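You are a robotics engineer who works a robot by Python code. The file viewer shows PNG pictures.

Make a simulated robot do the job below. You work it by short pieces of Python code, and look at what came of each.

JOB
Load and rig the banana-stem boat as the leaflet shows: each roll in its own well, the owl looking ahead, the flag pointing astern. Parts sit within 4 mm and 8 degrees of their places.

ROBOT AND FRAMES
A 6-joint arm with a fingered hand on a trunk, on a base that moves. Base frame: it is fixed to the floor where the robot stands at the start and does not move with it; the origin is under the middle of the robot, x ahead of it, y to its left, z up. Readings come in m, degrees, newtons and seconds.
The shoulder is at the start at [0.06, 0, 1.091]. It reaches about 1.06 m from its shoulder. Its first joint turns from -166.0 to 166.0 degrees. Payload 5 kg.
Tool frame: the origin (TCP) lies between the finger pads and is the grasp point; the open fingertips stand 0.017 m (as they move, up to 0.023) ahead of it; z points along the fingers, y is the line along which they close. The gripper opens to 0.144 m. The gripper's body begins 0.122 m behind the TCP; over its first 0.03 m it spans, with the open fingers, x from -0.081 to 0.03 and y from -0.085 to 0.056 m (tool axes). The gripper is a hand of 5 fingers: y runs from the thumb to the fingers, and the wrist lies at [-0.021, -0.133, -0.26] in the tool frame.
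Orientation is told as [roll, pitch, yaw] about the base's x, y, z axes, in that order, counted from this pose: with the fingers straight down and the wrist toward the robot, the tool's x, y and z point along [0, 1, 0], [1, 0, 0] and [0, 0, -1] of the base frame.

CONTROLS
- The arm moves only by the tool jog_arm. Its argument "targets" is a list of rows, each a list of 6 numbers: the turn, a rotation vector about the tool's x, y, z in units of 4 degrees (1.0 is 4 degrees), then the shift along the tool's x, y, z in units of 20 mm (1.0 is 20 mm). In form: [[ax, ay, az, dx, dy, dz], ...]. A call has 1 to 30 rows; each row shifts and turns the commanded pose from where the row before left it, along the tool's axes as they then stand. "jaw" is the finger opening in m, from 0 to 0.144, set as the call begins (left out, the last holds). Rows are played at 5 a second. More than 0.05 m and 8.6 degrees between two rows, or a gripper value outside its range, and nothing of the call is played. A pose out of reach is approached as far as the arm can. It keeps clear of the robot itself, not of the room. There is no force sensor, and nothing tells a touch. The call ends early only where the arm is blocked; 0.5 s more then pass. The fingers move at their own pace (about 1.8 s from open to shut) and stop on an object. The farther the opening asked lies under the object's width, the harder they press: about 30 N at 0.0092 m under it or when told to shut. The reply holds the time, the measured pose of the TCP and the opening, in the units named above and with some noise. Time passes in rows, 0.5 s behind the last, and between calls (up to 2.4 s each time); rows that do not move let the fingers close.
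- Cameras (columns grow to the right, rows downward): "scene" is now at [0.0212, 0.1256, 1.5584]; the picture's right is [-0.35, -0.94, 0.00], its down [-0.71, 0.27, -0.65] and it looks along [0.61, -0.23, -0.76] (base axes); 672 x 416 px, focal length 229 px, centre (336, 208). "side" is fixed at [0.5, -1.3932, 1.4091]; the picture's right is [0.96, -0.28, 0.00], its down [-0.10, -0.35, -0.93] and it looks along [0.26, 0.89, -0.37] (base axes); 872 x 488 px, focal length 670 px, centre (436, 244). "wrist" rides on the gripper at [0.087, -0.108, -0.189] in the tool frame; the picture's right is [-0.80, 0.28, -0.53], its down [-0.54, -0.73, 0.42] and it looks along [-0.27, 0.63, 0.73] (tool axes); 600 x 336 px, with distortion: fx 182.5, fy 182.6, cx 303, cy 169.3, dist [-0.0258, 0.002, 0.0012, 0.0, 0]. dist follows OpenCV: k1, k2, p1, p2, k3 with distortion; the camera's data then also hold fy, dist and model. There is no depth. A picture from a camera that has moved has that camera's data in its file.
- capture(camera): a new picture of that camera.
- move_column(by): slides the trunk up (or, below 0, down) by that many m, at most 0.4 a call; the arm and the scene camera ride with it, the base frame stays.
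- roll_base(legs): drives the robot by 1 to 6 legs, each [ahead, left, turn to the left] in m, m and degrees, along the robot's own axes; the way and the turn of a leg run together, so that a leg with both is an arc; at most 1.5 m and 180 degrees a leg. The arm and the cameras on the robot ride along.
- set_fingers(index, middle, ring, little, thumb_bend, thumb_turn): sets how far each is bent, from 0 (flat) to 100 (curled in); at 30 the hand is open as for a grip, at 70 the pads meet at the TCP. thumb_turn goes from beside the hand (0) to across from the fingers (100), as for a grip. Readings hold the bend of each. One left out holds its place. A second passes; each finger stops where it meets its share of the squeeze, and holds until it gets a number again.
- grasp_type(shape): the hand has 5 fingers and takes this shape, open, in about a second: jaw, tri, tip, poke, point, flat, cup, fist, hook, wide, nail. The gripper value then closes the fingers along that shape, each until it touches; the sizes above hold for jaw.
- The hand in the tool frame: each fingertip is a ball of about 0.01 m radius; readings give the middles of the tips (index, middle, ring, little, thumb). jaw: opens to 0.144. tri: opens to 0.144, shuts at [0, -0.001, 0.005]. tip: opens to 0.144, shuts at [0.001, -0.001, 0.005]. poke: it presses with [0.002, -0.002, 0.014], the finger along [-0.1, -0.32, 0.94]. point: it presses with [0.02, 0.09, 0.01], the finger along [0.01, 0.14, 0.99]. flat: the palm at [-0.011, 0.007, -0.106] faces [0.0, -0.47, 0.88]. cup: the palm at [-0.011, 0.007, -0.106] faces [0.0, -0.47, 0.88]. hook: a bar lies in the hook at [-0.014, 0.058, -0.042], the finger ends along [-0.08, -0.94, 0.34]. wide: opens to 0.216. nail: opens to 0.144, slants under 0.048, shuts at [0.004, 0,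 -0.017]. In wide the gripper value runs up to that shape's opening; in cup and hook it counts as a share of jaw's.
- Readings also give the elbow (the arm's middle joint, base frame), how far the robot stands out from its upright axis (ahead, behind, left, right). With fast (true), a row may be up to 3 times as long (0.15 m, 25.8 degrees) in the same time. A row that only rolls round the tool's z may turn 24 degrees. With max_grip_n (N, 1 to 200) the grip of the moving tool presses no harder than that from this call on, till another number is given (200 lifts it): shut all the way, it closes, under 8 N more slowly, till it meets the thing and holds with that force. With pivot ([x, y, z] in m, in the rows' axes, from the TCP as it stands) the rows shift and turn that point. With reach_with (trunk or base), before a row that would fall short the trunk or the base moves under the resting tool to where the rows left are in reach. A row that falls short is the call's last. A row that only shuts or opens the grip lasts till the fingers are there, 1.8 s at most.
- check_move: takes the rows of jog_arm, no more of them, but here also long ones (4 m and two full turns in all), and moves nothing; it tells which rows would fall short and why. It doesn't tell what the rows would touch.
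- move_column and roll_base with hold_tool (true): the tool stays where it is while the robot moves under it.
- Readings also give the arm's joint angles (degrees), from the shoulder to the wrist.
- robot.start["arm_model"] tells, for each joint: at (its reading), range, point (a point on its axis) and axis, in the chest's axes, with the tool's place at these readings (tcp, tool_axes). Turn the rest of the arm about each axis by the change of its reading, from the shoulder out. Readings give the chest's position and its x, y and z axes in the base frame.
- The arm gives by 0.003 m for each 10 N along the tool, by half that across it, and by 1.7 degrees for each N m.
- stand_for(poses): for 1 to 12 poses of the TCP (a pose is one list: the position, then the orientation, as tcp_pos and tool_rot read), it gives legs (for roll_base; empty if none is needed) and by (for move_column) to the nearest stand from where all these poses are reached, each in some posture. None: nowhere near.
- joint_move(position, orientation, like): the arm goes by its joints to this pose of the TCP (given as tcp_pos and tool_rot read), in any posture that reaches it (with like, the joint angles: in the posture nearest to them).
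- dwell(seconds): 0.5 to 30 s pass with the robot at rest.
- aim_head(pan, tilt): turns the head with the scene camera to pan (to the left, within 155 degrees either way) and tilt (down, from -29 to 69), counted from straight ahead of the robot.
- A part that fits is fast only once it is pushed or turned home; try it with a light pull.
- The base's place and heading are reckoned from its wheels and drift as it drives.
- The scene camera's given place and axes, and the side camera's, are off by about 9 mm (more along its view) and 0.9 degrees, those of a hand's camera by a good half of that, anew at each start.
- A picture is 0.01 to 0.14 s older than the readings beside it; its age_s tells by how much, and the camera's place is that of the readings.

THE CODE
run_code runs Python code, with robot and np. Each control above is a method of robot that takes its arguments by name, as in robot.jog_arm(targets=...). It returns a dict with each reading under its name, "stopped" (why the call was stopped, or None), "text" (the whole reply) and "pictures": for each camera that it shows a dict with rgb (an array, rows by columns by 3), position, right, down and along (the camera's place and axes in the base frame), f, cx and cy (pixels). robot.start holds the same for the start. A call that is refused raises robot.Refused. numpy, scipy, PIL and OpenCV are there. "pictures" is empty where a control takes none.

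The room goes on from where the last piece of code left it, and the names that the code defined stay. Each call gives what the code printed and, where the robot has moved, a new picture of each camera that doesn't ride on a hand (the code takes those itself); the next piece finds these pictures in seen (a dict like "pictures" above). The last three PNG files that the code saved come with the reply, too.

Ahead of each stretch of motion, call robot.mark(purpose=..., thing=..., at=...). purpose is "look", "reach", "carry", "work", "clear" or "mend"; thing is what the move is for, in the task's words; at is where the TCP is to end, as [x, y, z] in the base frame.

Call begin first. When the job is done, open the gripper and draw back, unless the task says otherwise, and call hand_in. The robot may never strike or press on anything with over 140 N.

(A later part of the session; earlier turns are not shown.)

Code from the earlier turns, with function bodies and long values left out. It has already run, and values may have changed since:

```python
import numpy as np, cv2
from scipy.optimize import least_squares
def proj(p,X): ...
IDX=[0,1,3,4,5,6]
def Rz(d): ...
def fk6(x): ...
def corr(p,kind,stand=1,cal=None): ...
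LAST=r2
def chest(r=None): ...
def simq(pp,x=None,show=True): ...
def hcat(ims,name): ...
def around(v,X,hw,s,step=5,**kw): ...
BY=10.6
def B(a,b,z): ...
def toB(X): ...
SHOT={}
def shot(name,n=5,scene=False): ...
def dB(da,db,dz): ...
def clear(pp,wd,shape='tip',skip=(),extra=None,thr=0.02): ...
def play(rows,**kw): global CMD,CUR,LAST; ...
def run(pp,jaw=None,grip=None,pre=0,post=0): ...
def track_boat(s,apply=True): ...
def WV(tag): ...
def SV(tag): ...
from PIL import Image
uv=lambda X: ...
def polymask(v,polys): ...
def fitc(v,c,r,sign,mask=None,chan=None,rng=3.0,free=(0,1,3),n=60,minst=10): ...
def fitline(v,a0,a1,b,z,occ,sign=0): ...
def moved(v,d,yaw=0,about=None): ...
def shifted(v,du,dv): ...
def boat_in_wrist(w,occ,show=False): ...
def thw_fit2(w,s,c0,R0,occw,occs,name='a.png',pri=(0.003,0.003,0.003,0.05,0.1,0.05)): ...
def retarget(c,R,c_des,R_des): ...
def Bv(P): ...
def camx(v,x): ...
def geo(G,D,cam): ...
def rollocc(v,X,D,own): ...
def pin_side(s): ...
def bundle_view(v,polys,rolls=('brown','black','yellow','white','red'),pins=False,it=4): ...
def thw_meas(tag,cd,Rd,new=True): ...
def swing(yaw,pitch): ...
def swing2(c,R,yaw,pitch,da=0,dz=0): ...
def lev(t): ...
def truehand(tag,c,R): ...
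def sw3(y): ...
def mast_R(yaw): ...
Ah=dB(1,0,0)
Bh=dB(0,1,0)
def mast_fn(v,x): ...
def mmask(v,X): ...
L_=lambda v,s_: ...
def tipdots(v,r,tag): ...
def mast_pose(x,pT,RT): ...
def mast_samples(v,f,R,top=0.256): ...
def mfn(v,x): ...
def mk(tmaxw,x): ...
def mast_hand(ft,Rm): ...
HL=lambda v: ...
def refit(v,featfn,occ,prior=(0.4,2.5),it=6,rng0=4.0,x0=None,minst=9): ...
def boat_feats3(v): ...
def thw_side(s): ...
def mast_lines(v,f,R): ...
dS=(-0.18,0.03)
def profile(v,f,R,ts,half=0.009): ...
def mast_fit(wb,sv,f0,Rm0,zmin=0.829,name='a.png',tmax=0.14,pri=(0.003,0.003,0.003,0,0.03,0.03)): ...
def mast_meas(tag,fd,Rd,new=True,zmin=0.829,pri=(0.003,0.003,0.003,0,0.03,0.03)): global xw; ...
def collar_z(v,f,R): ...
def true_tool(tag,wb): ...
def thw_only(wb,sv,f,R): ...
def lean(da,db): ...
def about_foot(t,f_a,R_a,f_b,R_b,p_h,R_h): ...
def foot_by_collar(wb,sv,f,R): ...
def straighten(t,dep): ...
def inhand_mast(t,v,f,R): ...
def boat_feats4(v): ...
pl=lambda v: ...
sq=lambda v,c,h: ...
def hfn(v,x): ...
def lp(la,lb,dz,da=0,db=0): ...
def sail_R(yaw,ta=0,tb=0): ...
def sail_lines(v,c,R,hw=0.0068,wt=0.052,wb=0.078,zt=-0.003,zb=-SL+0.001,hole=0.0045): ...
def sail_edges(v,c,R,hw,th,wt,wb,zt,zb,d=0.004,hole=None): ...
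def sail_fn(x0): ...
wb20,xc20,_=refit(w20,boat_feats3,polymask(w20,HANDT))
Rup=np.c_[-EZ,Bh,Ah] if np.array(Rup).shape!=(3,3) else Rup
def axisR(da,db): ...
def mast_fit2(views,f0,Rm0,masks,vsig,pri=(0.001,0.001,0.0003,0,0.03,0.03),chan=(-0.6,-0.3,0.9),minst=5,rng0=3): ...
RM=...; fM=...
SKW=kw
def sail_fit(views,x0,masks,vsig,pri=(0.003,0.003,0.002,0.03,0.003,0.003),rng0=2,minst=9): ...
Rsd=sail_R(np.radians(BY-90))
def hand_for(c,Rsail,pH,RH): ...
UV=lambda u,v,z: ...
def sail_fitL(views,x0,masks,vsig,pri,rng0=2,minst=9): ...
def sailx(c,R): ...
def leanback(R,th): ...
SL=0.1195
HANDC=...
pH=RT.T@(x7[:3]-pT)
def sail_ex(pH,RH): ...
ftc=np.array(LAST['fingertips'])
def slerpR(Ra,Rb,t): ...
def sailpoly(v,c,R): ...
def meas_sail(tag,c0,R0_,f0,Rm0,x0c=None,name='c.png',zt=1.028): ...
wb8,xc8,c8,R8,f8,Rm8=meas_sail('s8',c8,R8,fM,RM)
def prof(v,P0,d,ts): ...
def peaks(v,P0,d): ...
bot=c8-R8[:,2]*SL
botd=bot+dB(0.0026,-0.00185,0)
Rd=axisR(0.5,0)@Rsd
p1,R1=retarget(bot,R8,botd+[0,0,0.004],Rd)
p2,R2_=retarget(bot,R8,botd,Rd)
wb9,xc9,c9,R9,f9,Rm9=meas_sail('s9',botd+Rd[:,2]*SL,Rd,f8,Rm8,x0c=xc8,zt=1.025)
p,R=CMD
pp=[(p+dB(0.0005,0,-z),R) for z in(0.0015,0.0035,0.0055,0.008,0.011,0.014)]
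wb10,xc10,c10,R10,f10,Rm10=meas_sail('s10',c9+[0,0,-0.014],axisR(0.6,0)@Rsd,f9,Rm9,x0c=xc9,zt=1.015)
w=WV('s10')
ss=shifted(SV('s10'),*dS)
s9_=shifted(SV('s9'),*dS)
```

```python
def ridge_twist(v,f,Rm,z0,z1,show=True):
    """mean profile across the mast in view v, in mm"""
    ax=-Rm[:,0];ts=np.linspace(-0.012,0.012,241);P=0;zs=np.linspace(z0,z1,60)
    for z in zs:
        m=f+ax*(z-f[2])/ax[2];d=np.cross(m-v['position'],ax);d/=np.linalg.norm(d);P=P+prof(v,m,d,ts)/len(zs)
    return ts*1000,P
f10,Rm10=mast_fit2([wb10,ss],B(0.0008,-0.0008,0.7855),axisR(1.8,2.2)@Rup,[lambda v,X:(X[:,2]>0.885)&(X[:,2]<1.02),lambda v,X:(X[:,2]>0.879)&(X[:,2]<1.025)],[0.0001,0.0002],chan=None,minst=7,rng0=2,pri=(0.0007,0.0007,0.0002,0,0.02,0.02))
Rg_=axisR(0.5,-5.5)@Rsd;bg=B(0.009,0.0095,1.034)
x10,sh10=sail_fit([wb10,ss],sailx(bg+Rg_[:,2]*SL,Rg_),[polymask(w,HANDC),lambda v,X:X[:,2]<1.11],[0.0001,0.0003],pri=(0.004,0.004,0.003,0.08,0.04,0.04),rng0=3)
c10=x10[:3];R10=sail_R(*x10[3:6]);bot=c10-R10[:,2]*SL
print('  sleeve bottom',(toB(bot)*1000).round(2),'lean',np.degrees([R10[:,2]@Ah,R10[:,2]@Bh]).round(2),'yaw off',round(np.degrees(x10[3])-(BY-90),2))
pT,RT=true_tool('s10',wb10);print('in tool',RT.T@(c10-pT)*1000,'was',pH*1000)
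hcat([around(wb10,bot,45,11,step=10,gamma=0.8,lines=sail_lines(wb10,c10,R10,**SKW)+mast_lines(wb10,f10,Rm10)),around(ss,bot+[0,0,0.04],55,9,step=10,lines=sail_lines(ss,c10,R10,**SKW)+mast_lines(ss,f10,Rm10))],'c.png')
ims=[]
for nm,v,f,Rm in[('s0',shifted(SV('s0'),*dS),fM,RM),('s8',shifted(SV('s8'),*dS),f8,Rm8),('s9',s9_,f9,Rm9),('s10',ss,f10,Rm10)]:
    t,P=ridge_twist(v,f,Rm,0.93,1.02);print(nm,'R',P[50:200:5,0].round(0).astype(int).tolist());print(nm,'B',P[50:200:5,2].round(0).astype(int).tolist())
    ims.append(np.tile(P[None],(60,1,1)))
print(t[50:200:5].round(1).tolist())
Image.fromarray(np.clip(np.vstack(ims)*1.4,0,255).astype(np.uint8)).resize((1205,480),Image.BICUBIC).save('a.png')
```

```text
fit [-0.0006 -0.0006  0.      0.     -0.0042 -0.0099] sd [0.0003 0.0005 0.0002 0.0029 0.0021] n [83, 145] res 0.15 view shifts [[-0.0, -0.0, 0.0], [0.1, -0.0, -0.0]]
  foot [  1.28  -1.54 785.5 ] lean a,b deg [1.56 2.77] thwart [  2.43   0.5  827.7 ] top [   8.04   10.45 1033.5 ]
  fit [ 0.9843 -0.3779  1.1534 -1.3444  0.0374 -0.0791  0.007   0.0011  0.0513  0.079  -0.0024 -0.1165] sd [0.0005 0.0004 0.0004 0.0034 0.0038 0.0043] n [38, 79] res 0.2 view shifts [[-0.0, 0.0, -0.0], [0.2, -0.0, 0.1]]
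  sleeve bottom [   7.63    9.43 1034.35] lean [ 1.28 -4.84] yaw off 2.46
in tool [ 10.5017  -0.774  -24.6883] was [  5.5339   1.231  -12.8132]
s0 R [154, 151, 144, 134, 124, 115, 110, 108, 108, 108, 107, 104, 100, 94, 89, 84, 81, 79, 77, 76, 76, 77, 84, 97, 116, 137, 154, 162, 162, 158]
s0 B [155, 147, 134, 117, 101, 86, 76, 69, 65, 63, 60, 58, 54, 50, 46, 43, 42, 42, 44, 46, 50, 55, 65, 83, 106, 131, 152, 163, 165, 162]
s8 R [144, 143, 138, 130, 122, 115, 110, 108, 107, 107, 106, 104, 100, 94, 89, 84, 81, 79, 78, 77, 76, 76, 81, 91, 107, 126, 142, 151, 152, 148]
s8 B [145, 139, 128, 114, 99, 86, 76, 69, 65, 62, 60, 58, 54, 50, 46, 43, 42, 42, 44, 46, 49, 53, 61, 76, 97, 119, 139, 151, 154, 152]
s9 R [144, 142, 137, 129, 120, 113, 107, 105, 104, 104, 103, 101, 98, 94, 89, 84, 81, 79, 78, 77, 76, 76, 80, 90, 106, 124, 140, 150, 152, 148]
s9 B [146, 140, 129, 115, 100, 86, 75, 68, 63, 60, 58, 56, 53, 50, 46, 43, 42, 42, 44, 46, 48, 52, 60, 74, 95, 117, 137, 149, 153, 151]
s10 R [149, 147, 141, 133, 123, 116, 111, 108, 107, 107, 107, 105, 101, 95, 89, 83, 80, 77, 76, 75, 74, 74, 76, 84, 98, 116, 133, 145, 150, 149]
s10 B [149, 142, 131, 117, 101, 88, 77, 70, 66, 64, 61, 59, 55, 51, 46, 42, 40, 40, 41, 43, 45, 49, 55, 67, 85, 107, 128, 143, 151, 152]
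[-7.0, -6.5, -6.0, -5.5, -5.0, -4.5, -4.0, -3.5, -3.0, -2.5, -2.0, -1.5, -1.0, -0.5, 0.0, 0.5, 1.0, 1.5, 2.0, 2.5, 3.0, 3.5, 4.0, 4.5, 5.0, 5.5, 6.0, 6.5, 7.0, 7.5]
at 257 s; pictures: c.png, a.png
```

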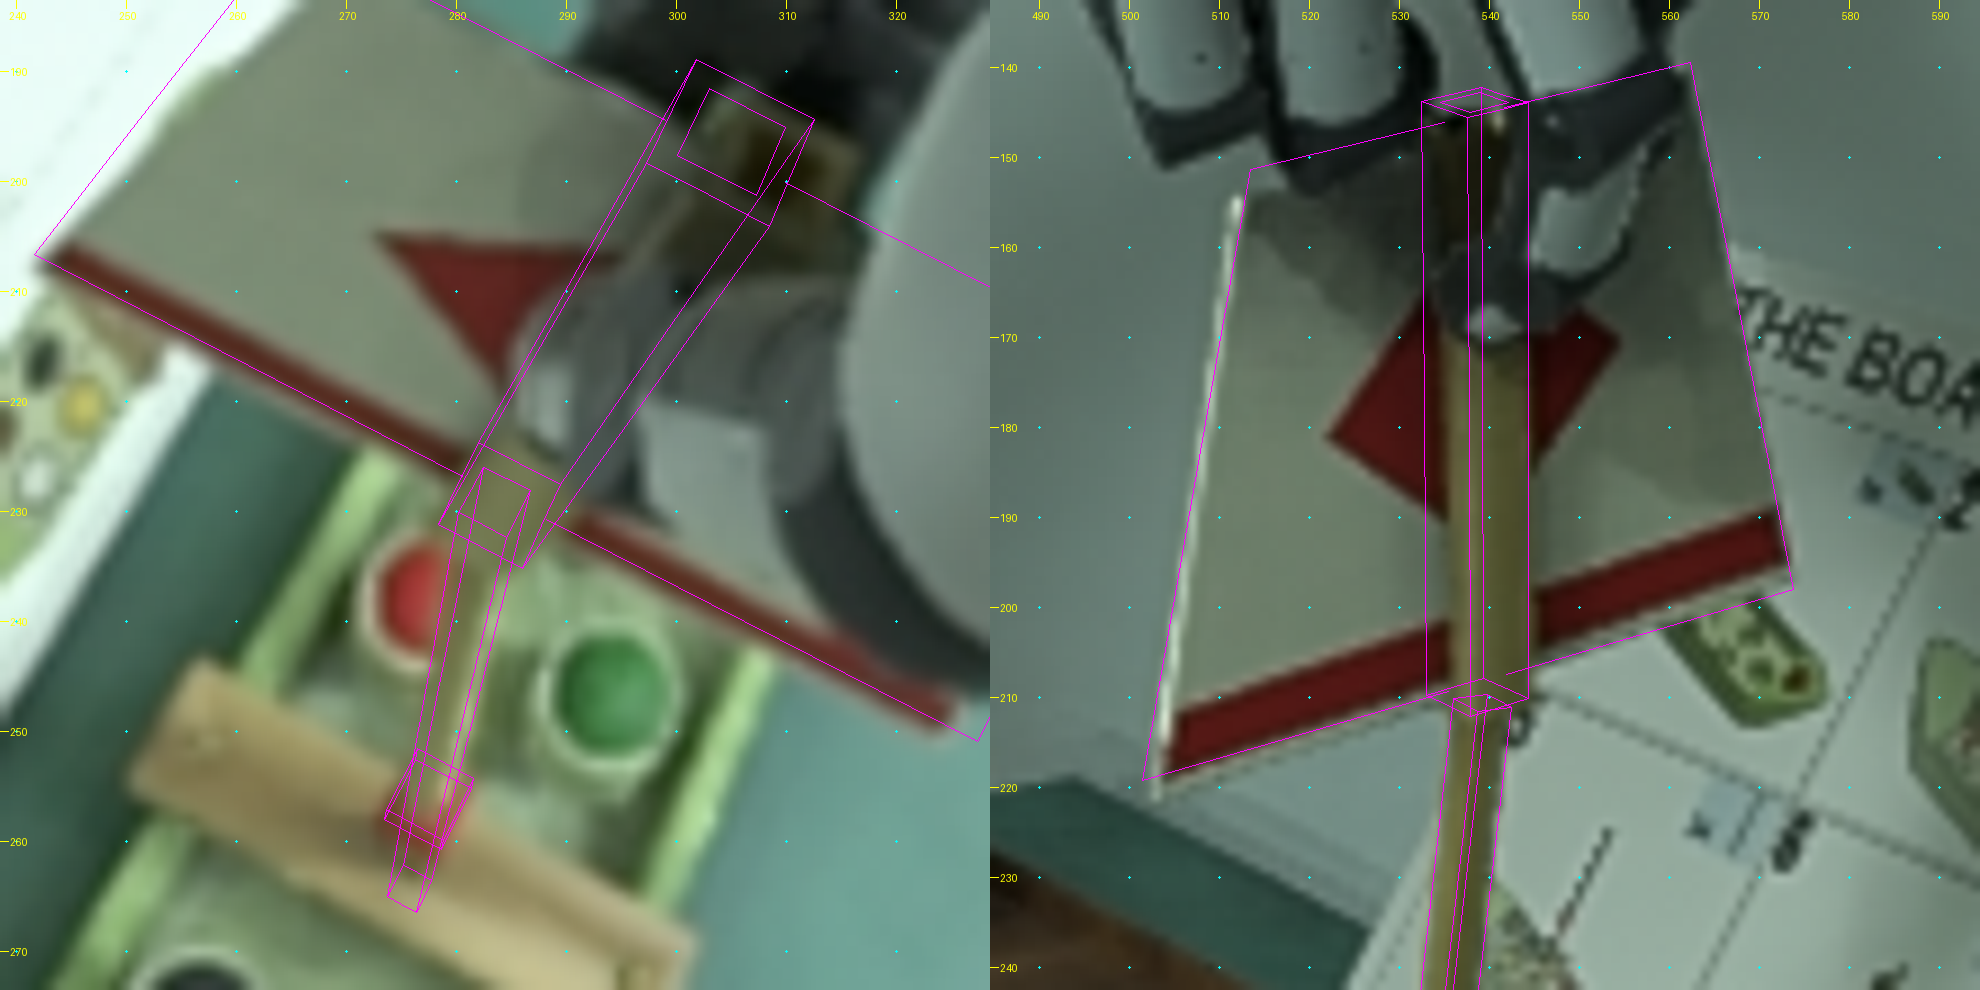

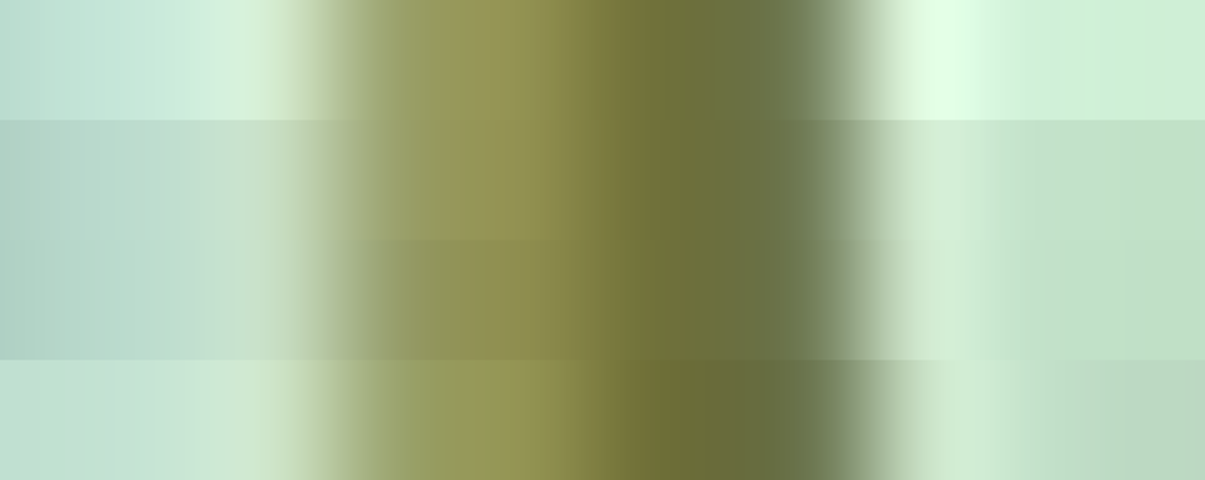

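```python
def sail_pts(obs,x0):
    def f(x):
        R=sail_R(*x[3:6]);return np.concatenate([(proj(v,x[:3]+R@np.array(L))[0]-np.array(u))*wt for v,L,u,wt in obs])
    s_=least_squares(f,x0[:6],x_scale=[.001]*3+[.01]*3);print(np.abs(s_.fun).round(1));return np.r_[s_.x,x0[6:]]
# sail y axis is +b
obs=[(ss,[0,-0.0513,-0.0024],(511.7,154.0),1),(ss,[0,-0.079,-0.1165],(502.4,221.6),1),(ss,[0,0.079,-0.1165],(573.4,196.8),1),(wb10,[0,0.079,-0.1165],(241.8,207.5),1),(wb10,[0,-0.079,-0.1165],(324.7,250.5),0.5),(wb10,[0,0,0],(309,198),0.7)]
xg=sail_pts(obs,x10)
x10,sh10=sail_fit([wb10,ss],xg,[polymask(w,HANDC),lambda v,X:X[:,2]<1.13],[0.0001,0.0003],pri=(0.002,0.002,0.002,0.04,0.02,0.02),rng0=1.5)
c10=x10[:3];R10=sail_R(*x10[3:6]);bot=c10-R10[:,2]*SL
print('  sleeve bottom',(toB(bot)*1000).round(2),'lean',np.degrees([R10[:,2]@Ah,R10[:,2]@Bh]).round(2),'yaw off',round(np.degrees(x10[3])-(BY-90),2))
pT,RT=true_tool('s10',wb10);print('in tool',RT.T@(c10-pT)*1000,'was',pH*1000,'cmd vs true',(pT-CMD[0])*1000)
pT9,RT9=true_tool('s9',wb9);print('s9 in tool',RT9.T@(c9-pT9)*1000,(toB(pT9)*1000).round(1),(toB(pT)*1000).round(1))
hcat([around(wb10,bot,45,11,step=10,gamma=0.8,lines=sail_lines(wb10,c10,R10,**SKW)+mast_lines(wb10,f10,Rm10)),around(ss,bot+[0,0,0.04],55,9,step=10,lines=sail_lines(ss,c10,R10,**SKW)+mast_lines(ss,f10,Rm10))],'c.png')
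```

```text
[0.1 0.1 0.4 0.3 0.2 0.  0.6 0.6 1.  0.  0.2 0.1]
  fit [ 0.9799 -0.3797  1.1513 -1.3328  0.0494 -0.1199  0.007   0.0011  0.0513  0.079  -0.0024 -0.1165] sd [0.0003 0.0005 0.0003 0.0028 0.0044 0.0033] n [56, 84] res 0.18 view shifts [[-0.0, 0.0, -0.0], [0.4, -0.1, 0.2]]
  sleeve bottom [   8.12    9.85 1032.82] lean [ 1.52 -7.25] yaw off 3.13
in tool [  5.3661  -0.3679 -24.5175] was [  5.5339   1.231  -12.8132] cmd vs true [-0.5212 -0.0062 -4.2626]
s9 in tool [  6.0951   2.1569 -14.9436] [  10.5   -1.9 1142.5] [  11.1   -1.1 1126.6]
at 257 s; pictures: c.png
```

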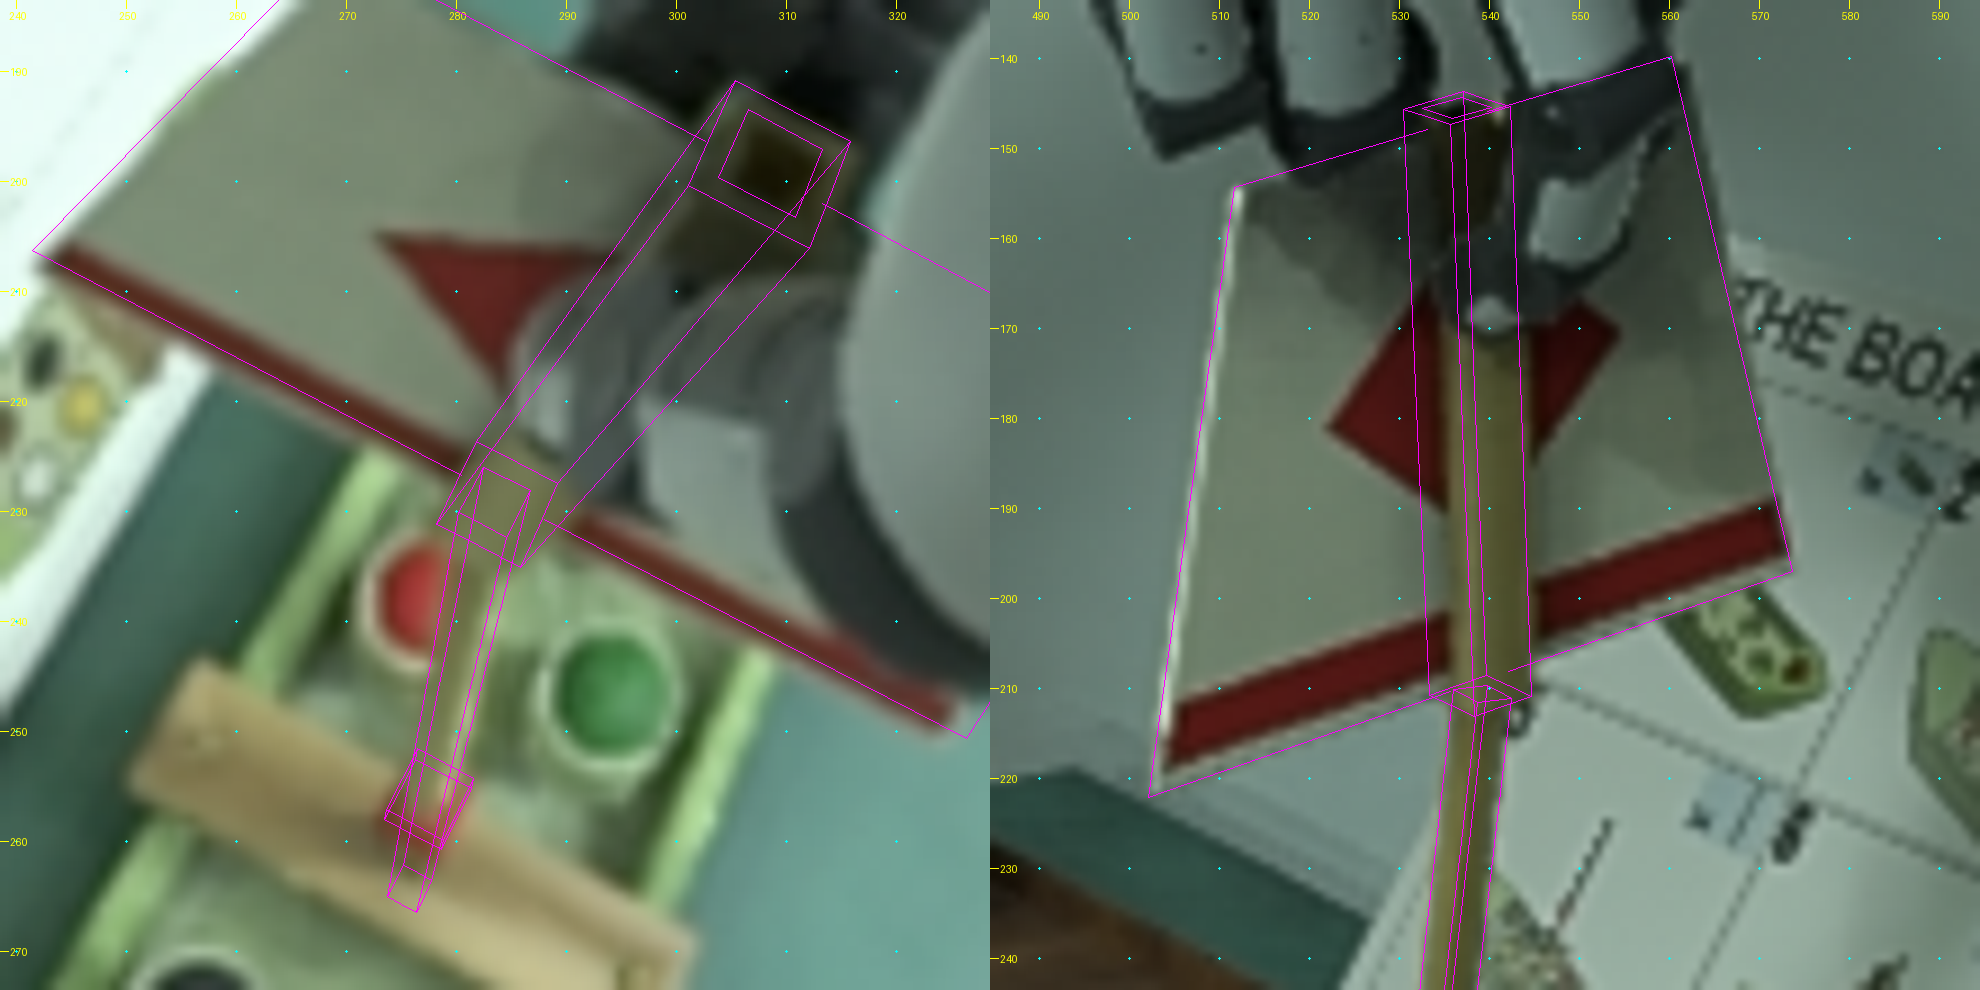

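```python
def edges3(t,P,approx):
    out=[]
    for a,ch in approx:
        g=np.abs(np.gradient(P@np.array(ch,float)));m=np.abs(t-a)<1.6;i=np.where(m)[0][g[m].argmax()];k=np.abs(t-t[i])<1.3
        wg=np.clip(g[k]-0.6*g[i],0,None);out.append((wg*t[k]).sum()/wg.sum())
    return np.array(out)
def side_twist(v,f,Rm,z0,z1):
    # recentre first
    t,P=ridge_twist(v,f,Rm,z0,z1);y=P[:,0]-P[:,2];y=np.clip(y-np.median(y[:30]),0,None);c=(y**2*t).sum()/(y**2).sum()
    e=edges3(t,P,[(c-5,(0,0,1)),(c-0.3,(1,1,0)),(c+5.3,(0,0,1))]);m=f-Rm[:,0]*(0.5*(z0+z1)-f[2]);d=v['position']-m
    ph0=np.degrees(np.arctan2(-d@Bh,d@Ah));off=e[1]-(e[0]+e[2])/2
    return e.round(2),round(e[2]-e[0],2),round(off,2),round(45+np.degrees(np.arcsin(off/4/2**.5))-ph0,1)
for tg in['m14','m15','m16','m17','m18','m19','m20','s0','s3','s4','s7']:
    v=shifted(SV(tg),*dS)
    try:
        f_,R_=(fM,RM) if tg in('m20','s0','s3','s4','s7') else (B(0.0004,-0.0006,0.7855),Rup)
        print(tg,side_twist(v,f_,R_,0.879,0.90),side_twist(v,f_,R_,1.0,1.025))
    except Exception as e_:print(tg,e_)
print('s10',side_twist(ss,f10,Rm10,0.879,0.90),side_twist(ss,f10,Rm10,1.0,1.025))
t,P=ridge_twist(wb20,fM,RM,0.885,0.93);print(P[40:200:5,0].round(0).astype(int).tolist());print(P[40:200:5,2].round(0).astype(int).tolist());print(t[40:200:5].round(1).tolist())
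d=wb20['position']-B(0.004,0,0.9);print('m20 azimuth from -a toward -b',np.degrees(np.arctan2(-d@Bh,-d@Ah)))
def collar_im(v,f,Rm):
    c=f-Rm[:,0]*0.088;g=np.linspace(-0.02,0.02,400);im=np.array([prof(v,c+Ah*(-a),-Bh,g) for a in g]);return Image.fromarray(np.clip(im*1.2,0,255).astype(np.uint8))
hcat([collar_im(wb8,f8,Rm8),collar_im(wb9,f9,Rm9),collar_im(wb10,f10,Rm10),collar_im(WV('s3'),fM,RM)],'a.png')
```

```text
m14 (array([-6.5 , -0.21,  5.56]), np.float64(12.07), np.float64(0.26), np.float64(12.1)) (array([-6.53, -1.31,  3.19]), np.float64(9.71), np.float64(0.36), np.float64(13.2))
m15 attempt to get argmax of an empty sequence
m16 attempt to get argmax of an empty sequence
m17 (array([-2.75,  2.05,  8.35]), np.float64(11.1), np.float64(-0.76), np.float64(1.8)) (array([-0.08,  5.37, 11.03]), np.float64(11.11), np.float64(-0.11), np.float64(8.4))
m18 (array([-4.55, -0.45,  5.3 ]), np.float64(9.85), np.float64(-0.82), np.float64(1.1)) (array([-5.51, -0.28,  6.08]), np.float64(11.59), np.float64(-0.56), np.float64(3.8))
m19 (array([-4.29, -0.45,  5.32]), np.float64(9.61), np.float64(-0.96), np.float64(-0.3)) (array([-5.47, -0.01,  6.07]), np.float64(11.54), np.float64(-0.31), np.float64(6.4))
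m20 (array([-5.56, -0.76,  4.91]), np.float64(10.47), np.float64(-0.43), np.float64(5.0)) (array([-5.94, -0.6 ,  4.51]), np.float64(10.45), np.float64(0.11), np.float64(10.3))
s0 (array([-5.66, -0.73,  4.91]), np.float64(10.57), np.float64(-0.36), np.float64(5.7)) (array([-5.37, -0.49,  5.28]), np.float64(10.66), np.float64(-0.44), np.float64(4.7))
s3 (array([-5.64, -0.74,  4.91]), np.float64(10.55), np.float64(-0.37), np.float64(5.6)) (array([-5.35, -0.49,  5.3 ]), np.float64(10.64), np.float64(-0.46), np.float64(4.5))
s4 (array([-5.65, -0.72,  4.91]), np.float64(10.56), np.float64(-0.35), np.float64(5.9)) (array([-5.36, -0.48,  5.28]), np.float64(10.65), np.float64(-0.44), np.float64(4.8))
s7 (array([-5.63, -0.72,  4.91]), np.float64(10.55), np.float64(-0.36), np.float64(5.7)) (array([-5.37, -0.5 ,  5.28]), np.float64(10.65), np.float64(-0.45), np.float64(4.7))
s10 (array([-5.32, -0.65,  5.21]), np.float64(10.53), np.float64(-0.59), np.float64(3.2)) (array([-5.26, -0.21,  5.35]), np.float64(10.61), np.float64(-0.25), np.float64(6.3))
[67, 68, 69, 71, 73, 75, 78, 80, 82, 84, 85, 86, 86, 85, 85, 85, 90, 101, 117, 137, 155, 167, 172, 169, 161, 146, 127, 107, 89, 76, 69, 66]
[82, 80, 77, 74, 71, 67, 64, 61, 58, 56, 55, 53, 52, 50, 48, 48, 51, 59, 73, 91, 107, 119, 125, 126, 121, 113, 103, 91, 82, 76, 76, 78]
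[-8.0, -7.5, -7.0, -6.5, -6.0, -5.5, -5.0, -4.5, -4.0, -3.5, -3.0, -2.5, -2.0, -1.5, -1.0, -0.5, 0.0, 0.5, 1.0, 1.5, 2.0, 2.5, 3.0, 3.5, 4.0, 4.5, 5.0, 5.5, 6.0, 6.5, 7.0, 7.5]
m20 azimuth from -a toward -b 26.902491226413368
at 257 s; pictures: a.png
```

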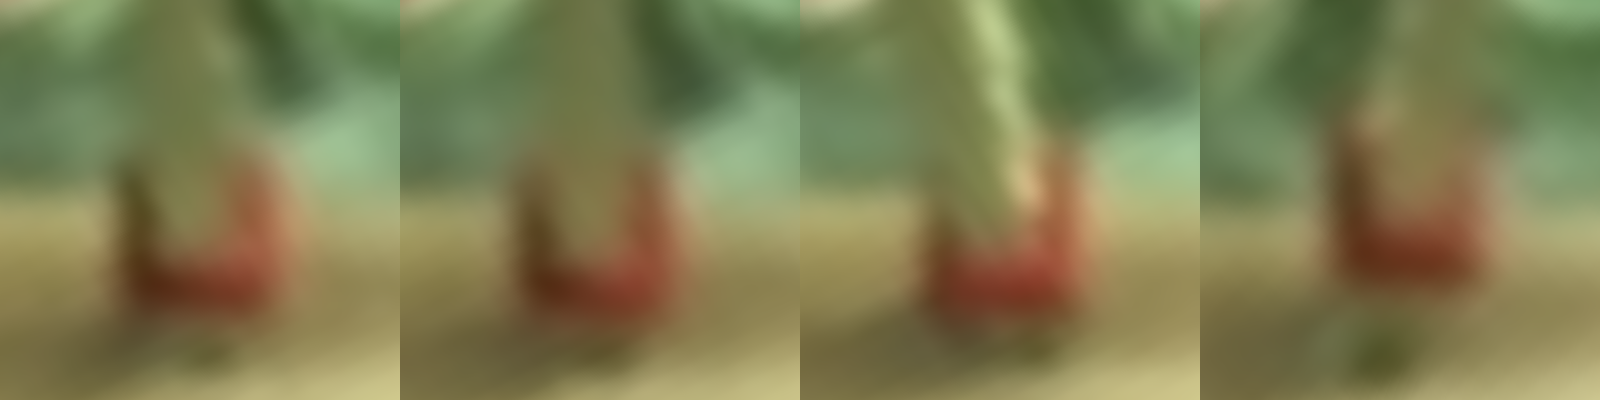

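```python
def armpts(q):
    pp_,RR,ax,pt=fk6(q);c=chest();Rc=Rz(c[1]);return pt@Rc.T+c[0],ax@Rc.T
def housing(q,r=0.047,h0=-0.045,h1=0.075,n=24):
    pt,ax=armpts(q);a=ax[4]*np.sign(HS);e1=np.cross(a,ax[3]);e1/=np.linalg.norm(e1);e2=np.cross(a,e1);t=np.linspace(0,2*np.pi,n+1)
    return [pt[4]+a*h+r*(np.cos(t)[:,None]*e1+np.sin(t)[:,None]*e2) for h in np.linspace(h0,h1,5)]
HS=1;ims=[]
for tg,cam in[('s4','s'),('s6','s'),('s3','c'),('s0','s')]:
    v=corr(SHOT[tg][cam],'side' if cam=='s' else 'scene');q=np.array(SHOT[tg]['r']['joint angles'])[IDX];pt,ax=armpts(q);print(tg,ax[4].round(2),uv(pt[4]))
    ims.append(around(v,pt[4],55,4.4,step=0,lines=[proj(v,c_) for c_ in housing(q,h0=-0.075)]+[proj(v,np.array([pt[4],pt[4]+ax[4]*0.12]))]))
hcat(ims,'a.png')
```

```text
s4 [-0.39  0.2  -0.9 ] [ 0.7056 -0.2212  1.156 ]
s6 [-0.4  -0.24 -0.88] [ 0.5998 -0.25    1.1141]
s3 [ 0.39  0.46 -0.8 ] [ 0.8125 -0.4109  1.4377]
s0 [-0.4   0.32 -0.86] [ 0.5922 -0.2035  1.203 ]
at 257 s; pictures: a.png
```

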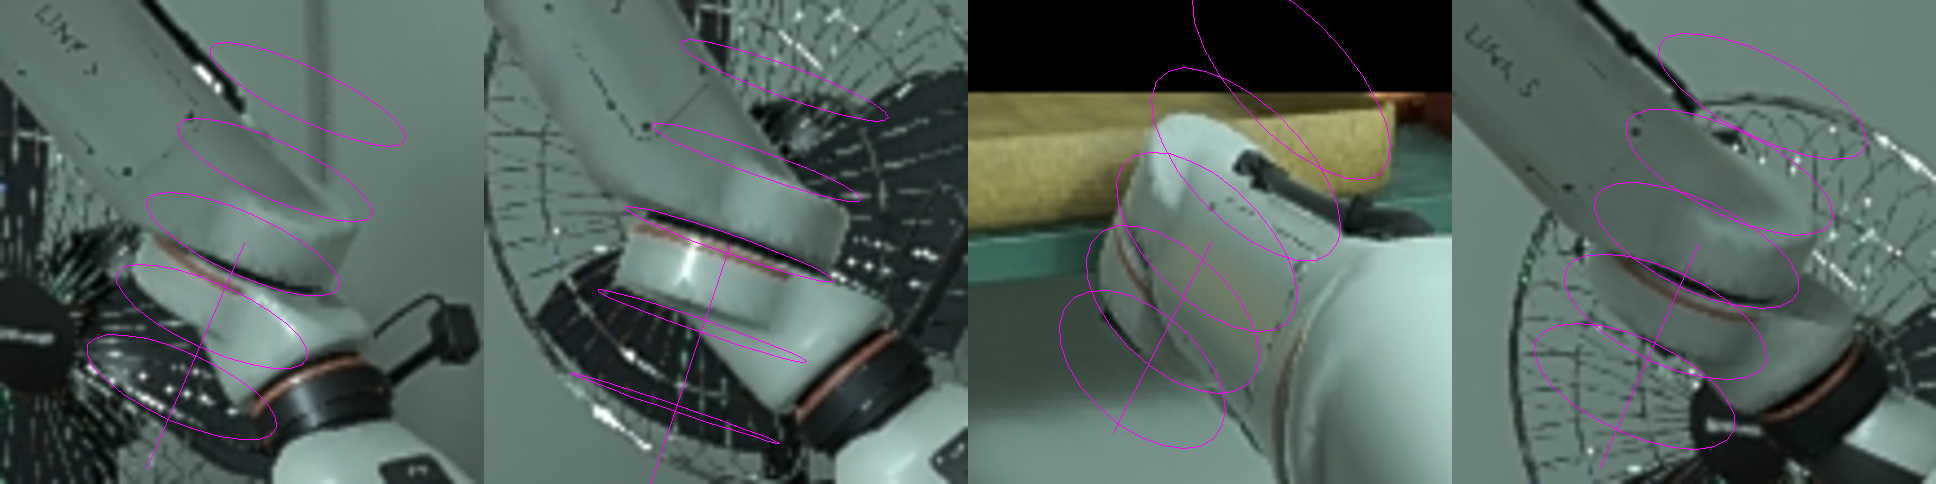

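```python
ARM={'wristbig':(-0.021,-0.133,-0.26,0.06)}
bot=c10-R10[:,2]*SL
p,R=CMD
# the hand's true place is taken from the readings; the sleeve's foot from the side picture
Rd=axisR(1.55,2.0)@sail_R(np.radians(BY-90+2.5));botd=bot+dB(0,-0.0015,0.0008)
pp=[]
for t in np.array([0.08,0.25,0.45,0.65,0.82,0.94,1.0]):
    pp.append(retarget(bot,R10,bot+(botd-bot)*t,slerpR(R10,Rd,t)))
simq(pp);print(clear(pp,ftc,'tri',skip=('sail','mast'),extra=ARM,thr=0.08))
robot.mark(purpose='mend',thing='sail',at=pp[-1][0].tolist())
r=run(pp)
w,s=shot('s11');print(LAST['fingertips']);ss=shifted(s,*dS)
wb11,xc11,c11,R11,f11,Rm11=meas_sail('s11',botd+Rd[:,2]*SL,Rd,f10,Rm10,x0c=xc10,zt=1.015,name='b.png')
hcat([around(wb11,bot,45,11,step=10,gamma=0.8,lines=sail_lines(wb11,c11,R11,**SKW)+mast_lines(wb11,f11,Rm11)),around(ss,bot+[0,0,0.04],55,9,step=10,lines=sail_lines(ss,c11,R11,**SKW)+mast_lines(ss,f11,Rm11))],'c.png')
```

```text
rows 7 q end [ 11.  11.  92. -56.  71.  72.] min [ 11.   3.  92. -56.  58.  72.] max [ 12.  11. 103. -55.  71.  83.] err 0.1 sv 10.1 step 2.9
{'shelf': (-0.8, 'wristbig', 6)}
t 259.4 cmd [ 0.9987 -0.3762  1.132 ] pic-cmd [-0.3 -0.5 -0. ] read-cmd [-0.3  0.3 -0.9] drot [0.06 0.16 0.03] w 0.0084 stopped None q [ 10.7  10.2  91.9 -55.7  70.9  71.3] chest z 1.091
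[[0.0121, 0.0122, 0.0062], [-0.0126, 0.0139, 0.0052], [-0.0356, -0.0069, -0.0912], [-0.0508, -0.0083, -0.0996], [0.0002, -0.0153, 0.004]]
  view corr [-0.34  0.   -0.08 -1.19 -0.05  1.04] [14, 24, 1, 24, 16, 19, 23, 17, 24, 223] 0.26
  fit [ 0.0004  0.0001 -0.      0.     -0.0078 -0.008 ] sd [0.0004 0.0005 0.0002 0.0042 0.0024] n [38, 77] res 0.24 view shifts [[0.0, 0.0, -0.0], [-0.0, 0.0, 0.0]]
  foot [  1.26  -1.17 785.5 ] lean a,b deg [1.11 3.23] thwart [  2.08   1.21 827.7 ] top [   6.08   12.81 1033.5 ]
  fit [ 0.9977 -0.3775  1.1548 -1.316   0.0194  0.0655  0.007   0.0011  0.0513  0.079  -0.0024 -0.1165] sd [0.0003 0.0003 0.0003 0.0034 0.0026 0.0034] n [43, 79] res 0.18 view shifts [[-0.0, -0.0, 0.0], [0.0, -0.0, 0.0]]
  sleeve bottom [   8.65    5.27 1035.62] mast axis there [   6.12   12.93 1035.62] lean [1.78 3.48] yaw off 4.09
at 259 s; pictures: scene, side, b.png, c.png
```

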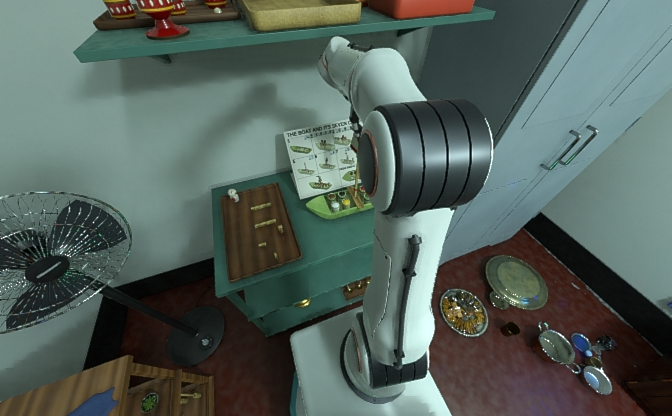

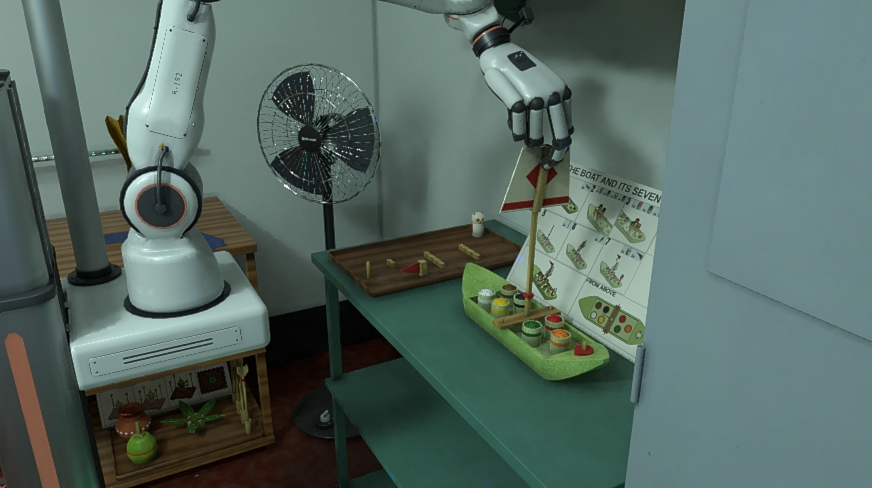

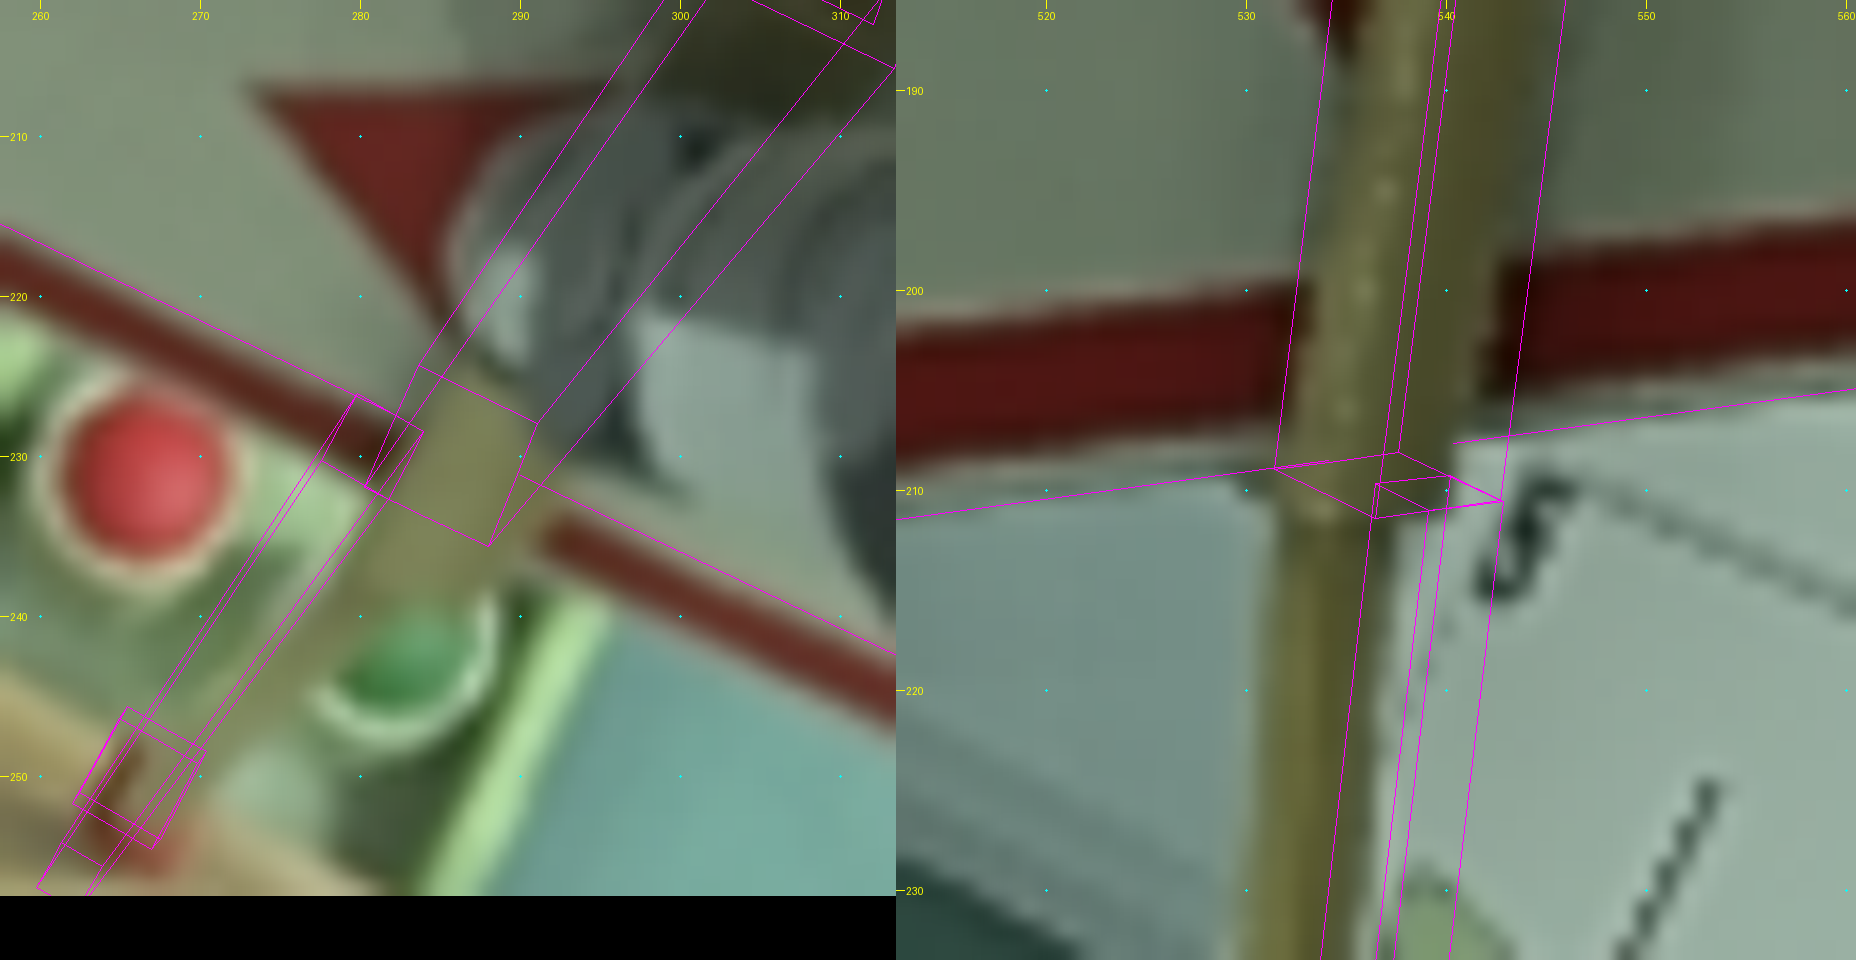

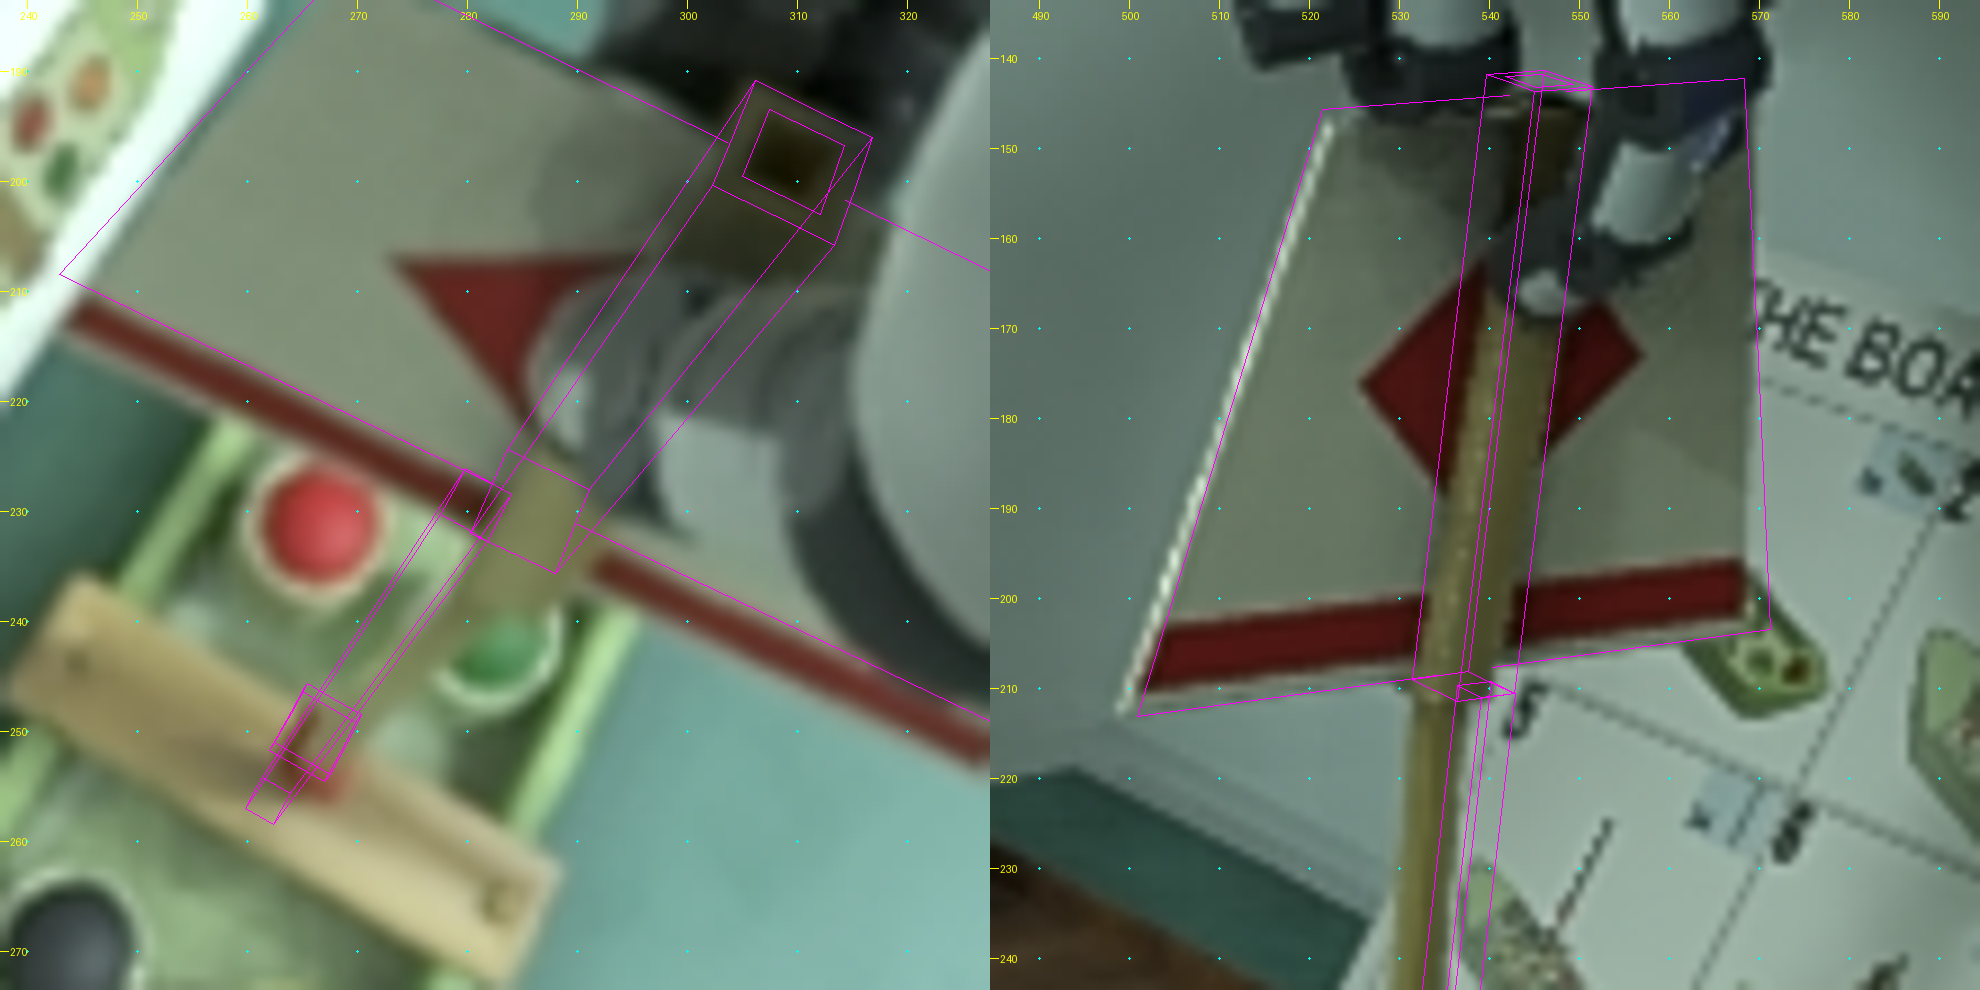

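```python
q=np.array(LAST['joint angles'])[IDX];pt,ax=armpts(q);print('wrist',uv(pt[4]),ax[4].round(2))
def shelf_gap(q):
    pt,ax=armpts(q);P_=np.vstack(housing(q,0.047,-0.033,0.033));W_=np.array([uv(x) for x in P_])
    du=np.clip(0.866-W_[:,0],0,None);dz=np.clip(1.421-W_[:,2],0,None);return round(float(np.hypot(du,dz).min())*1000,1)
print('gap now',shelf_gap(q),'gap when blocked',shelf_gap(np.array(SHOT['s3']['r']['joint angles'])[IDX]))
print('hand lean from vertical',np.degrees(np.arcsin(CMD[1][:,2]@Bh)),np.degrees(np.arcsin(CMD[1][:,2]@Ah)))
obs=[(ss,[0,-0.0513,-0.0024],(521.8,146.6),1),(ss,[0,-0.079,-0.1165],(498.5,213),1),(ss,[0,0.079,-0.1165],(569.3,203),1),(wb11,[0,0.079,-0.1165],(242.0,213),1),(wb11,[0,0,0],(309.6,198.3),0.7),(wb11,[-0.007,-0.007,-0.1195],(287.3,239.5),0.5)]
xg=sail_pts(obs,sailx(c11,R11))
def show_sail(x,wb,ss,f,Rm,name='c.png'):
    c=x[:3];R=sail_R(*x[3:6]);bot=c-R[:,2]*SL;axm=-Rm[:,0];m=f+axm*(bot[2]-f[2])/axm[2]
    print('  sleeve bottom',(toB(bot)*1000).round(2),'mast axis there',(toB(m)*1000).round(2),'lean',np.degrees([R[:,2]@Ah,R[:,2]@Bh]).round(2),'yaw off',round(np.degrees(x[3])-(BY-90),2))
    hcat([around(wb,bot,45,11,step=10,gamma=0.8,lines=sail_lines(wb,c,R,**SKW)+mast_lines(wb,f,Rm)),around(ss,bot+[0,0,0.04],55,9,step=10,lines=sail_lines(ss,c,R,**SKW)+mast_lines(ss,f,Rm))],name)
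    return c,R
wb11,xc11,_=refit(w,boat_feats3,polymask(w,HANDC+[sailpoly(w,xg[:3],sail_R(*xg[3:6]))]),x0=xc10)
f11,Rm11=mast_fit2([wb11,ss],B(0.0010,-0.0010,0.7855),axisR(1.6,0.3)@Rup,[lambda v,X:(X[:,2]>0.885)&(X[:,2]<1.02),lambda v,X:(X[:,2]>0.879)&(X[:,2]<1.025)],[0.0001,0.0002],chan=None,minst=7,rng0=2,pri=(0.0007,0.0007,0.0002,0,0.02,0.02))
x11,_=sail_fit([wb11,ss],xg,[polymask(w,HANDC),lambda v,X:X[:,2]<1.13],[0.0001,0.0003],pri=(0.002,0.002,0.002,0.04,0.02,0.02),rng0=1.5)
c11,R11=show_sail(x11,wb11,ss,f11,Rm11)
hcat([around(wb11,B(0.008,0.002,1.03),20,24,step=10,gamma=0.8),around(ss,B(0.008,0.003,1.02),20,24,step=10)],'b.png')
```

```text
wrist [ 0.806  -0.4568  1.3851] [ 0.33  0.49 -0.8 ]
gap now 23.1 gap when blocked 0.0
hand lean from vertical 12.39548968426137 -2.447077586343981
[0.2 0.  0.1 0.2 0.9 0.5 0.5 0.7 0.2 0.1 0.  0.1]
  view corr [-0.35 -0.   -0.08 -1.22 -0.06  1.13] [13, 24, 1, 24, 15, 19, 23, 5, 24, 224] 0.25
  fit [ 0.      0.0003  0.      0.     -0.0187 -0.0146] sd [0.0003 0.0006 0.0002 0.0047 0.0031] n [117, 146] res 0.15 view shifts [[-0.0, 0.0, 0.0], [0.0, 0.0, -0.0]]
  foot [  0.75  -0.91 785.5 ] lean a,b deg [0.53 1.14] thwart [  1.14  -0.07 827.7 ] top [   3.03    4.02 1033.5 ]
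  fit [ 0.9978 -0.379   1.1526 -1.3217  0.0743  0.0829  0.007   0.0011  0.0513  0.079  -0.0024 -0.1165] sd [0.0004 0.0003 0.0003 0.0025 0.0026 0.0031] n [57, 97] res 0.15 view shifts [[-0.0, 0.0, -0.0], [0.2, -0.1, 0.0]]
  sleeve bottom [   3.38    4.27 1033.84] mast axis there [   3.03    4.02 1033.84] lean [5.04 3.89] yaw off 3.76
at 259 s; pictures: c.png, b.png
```

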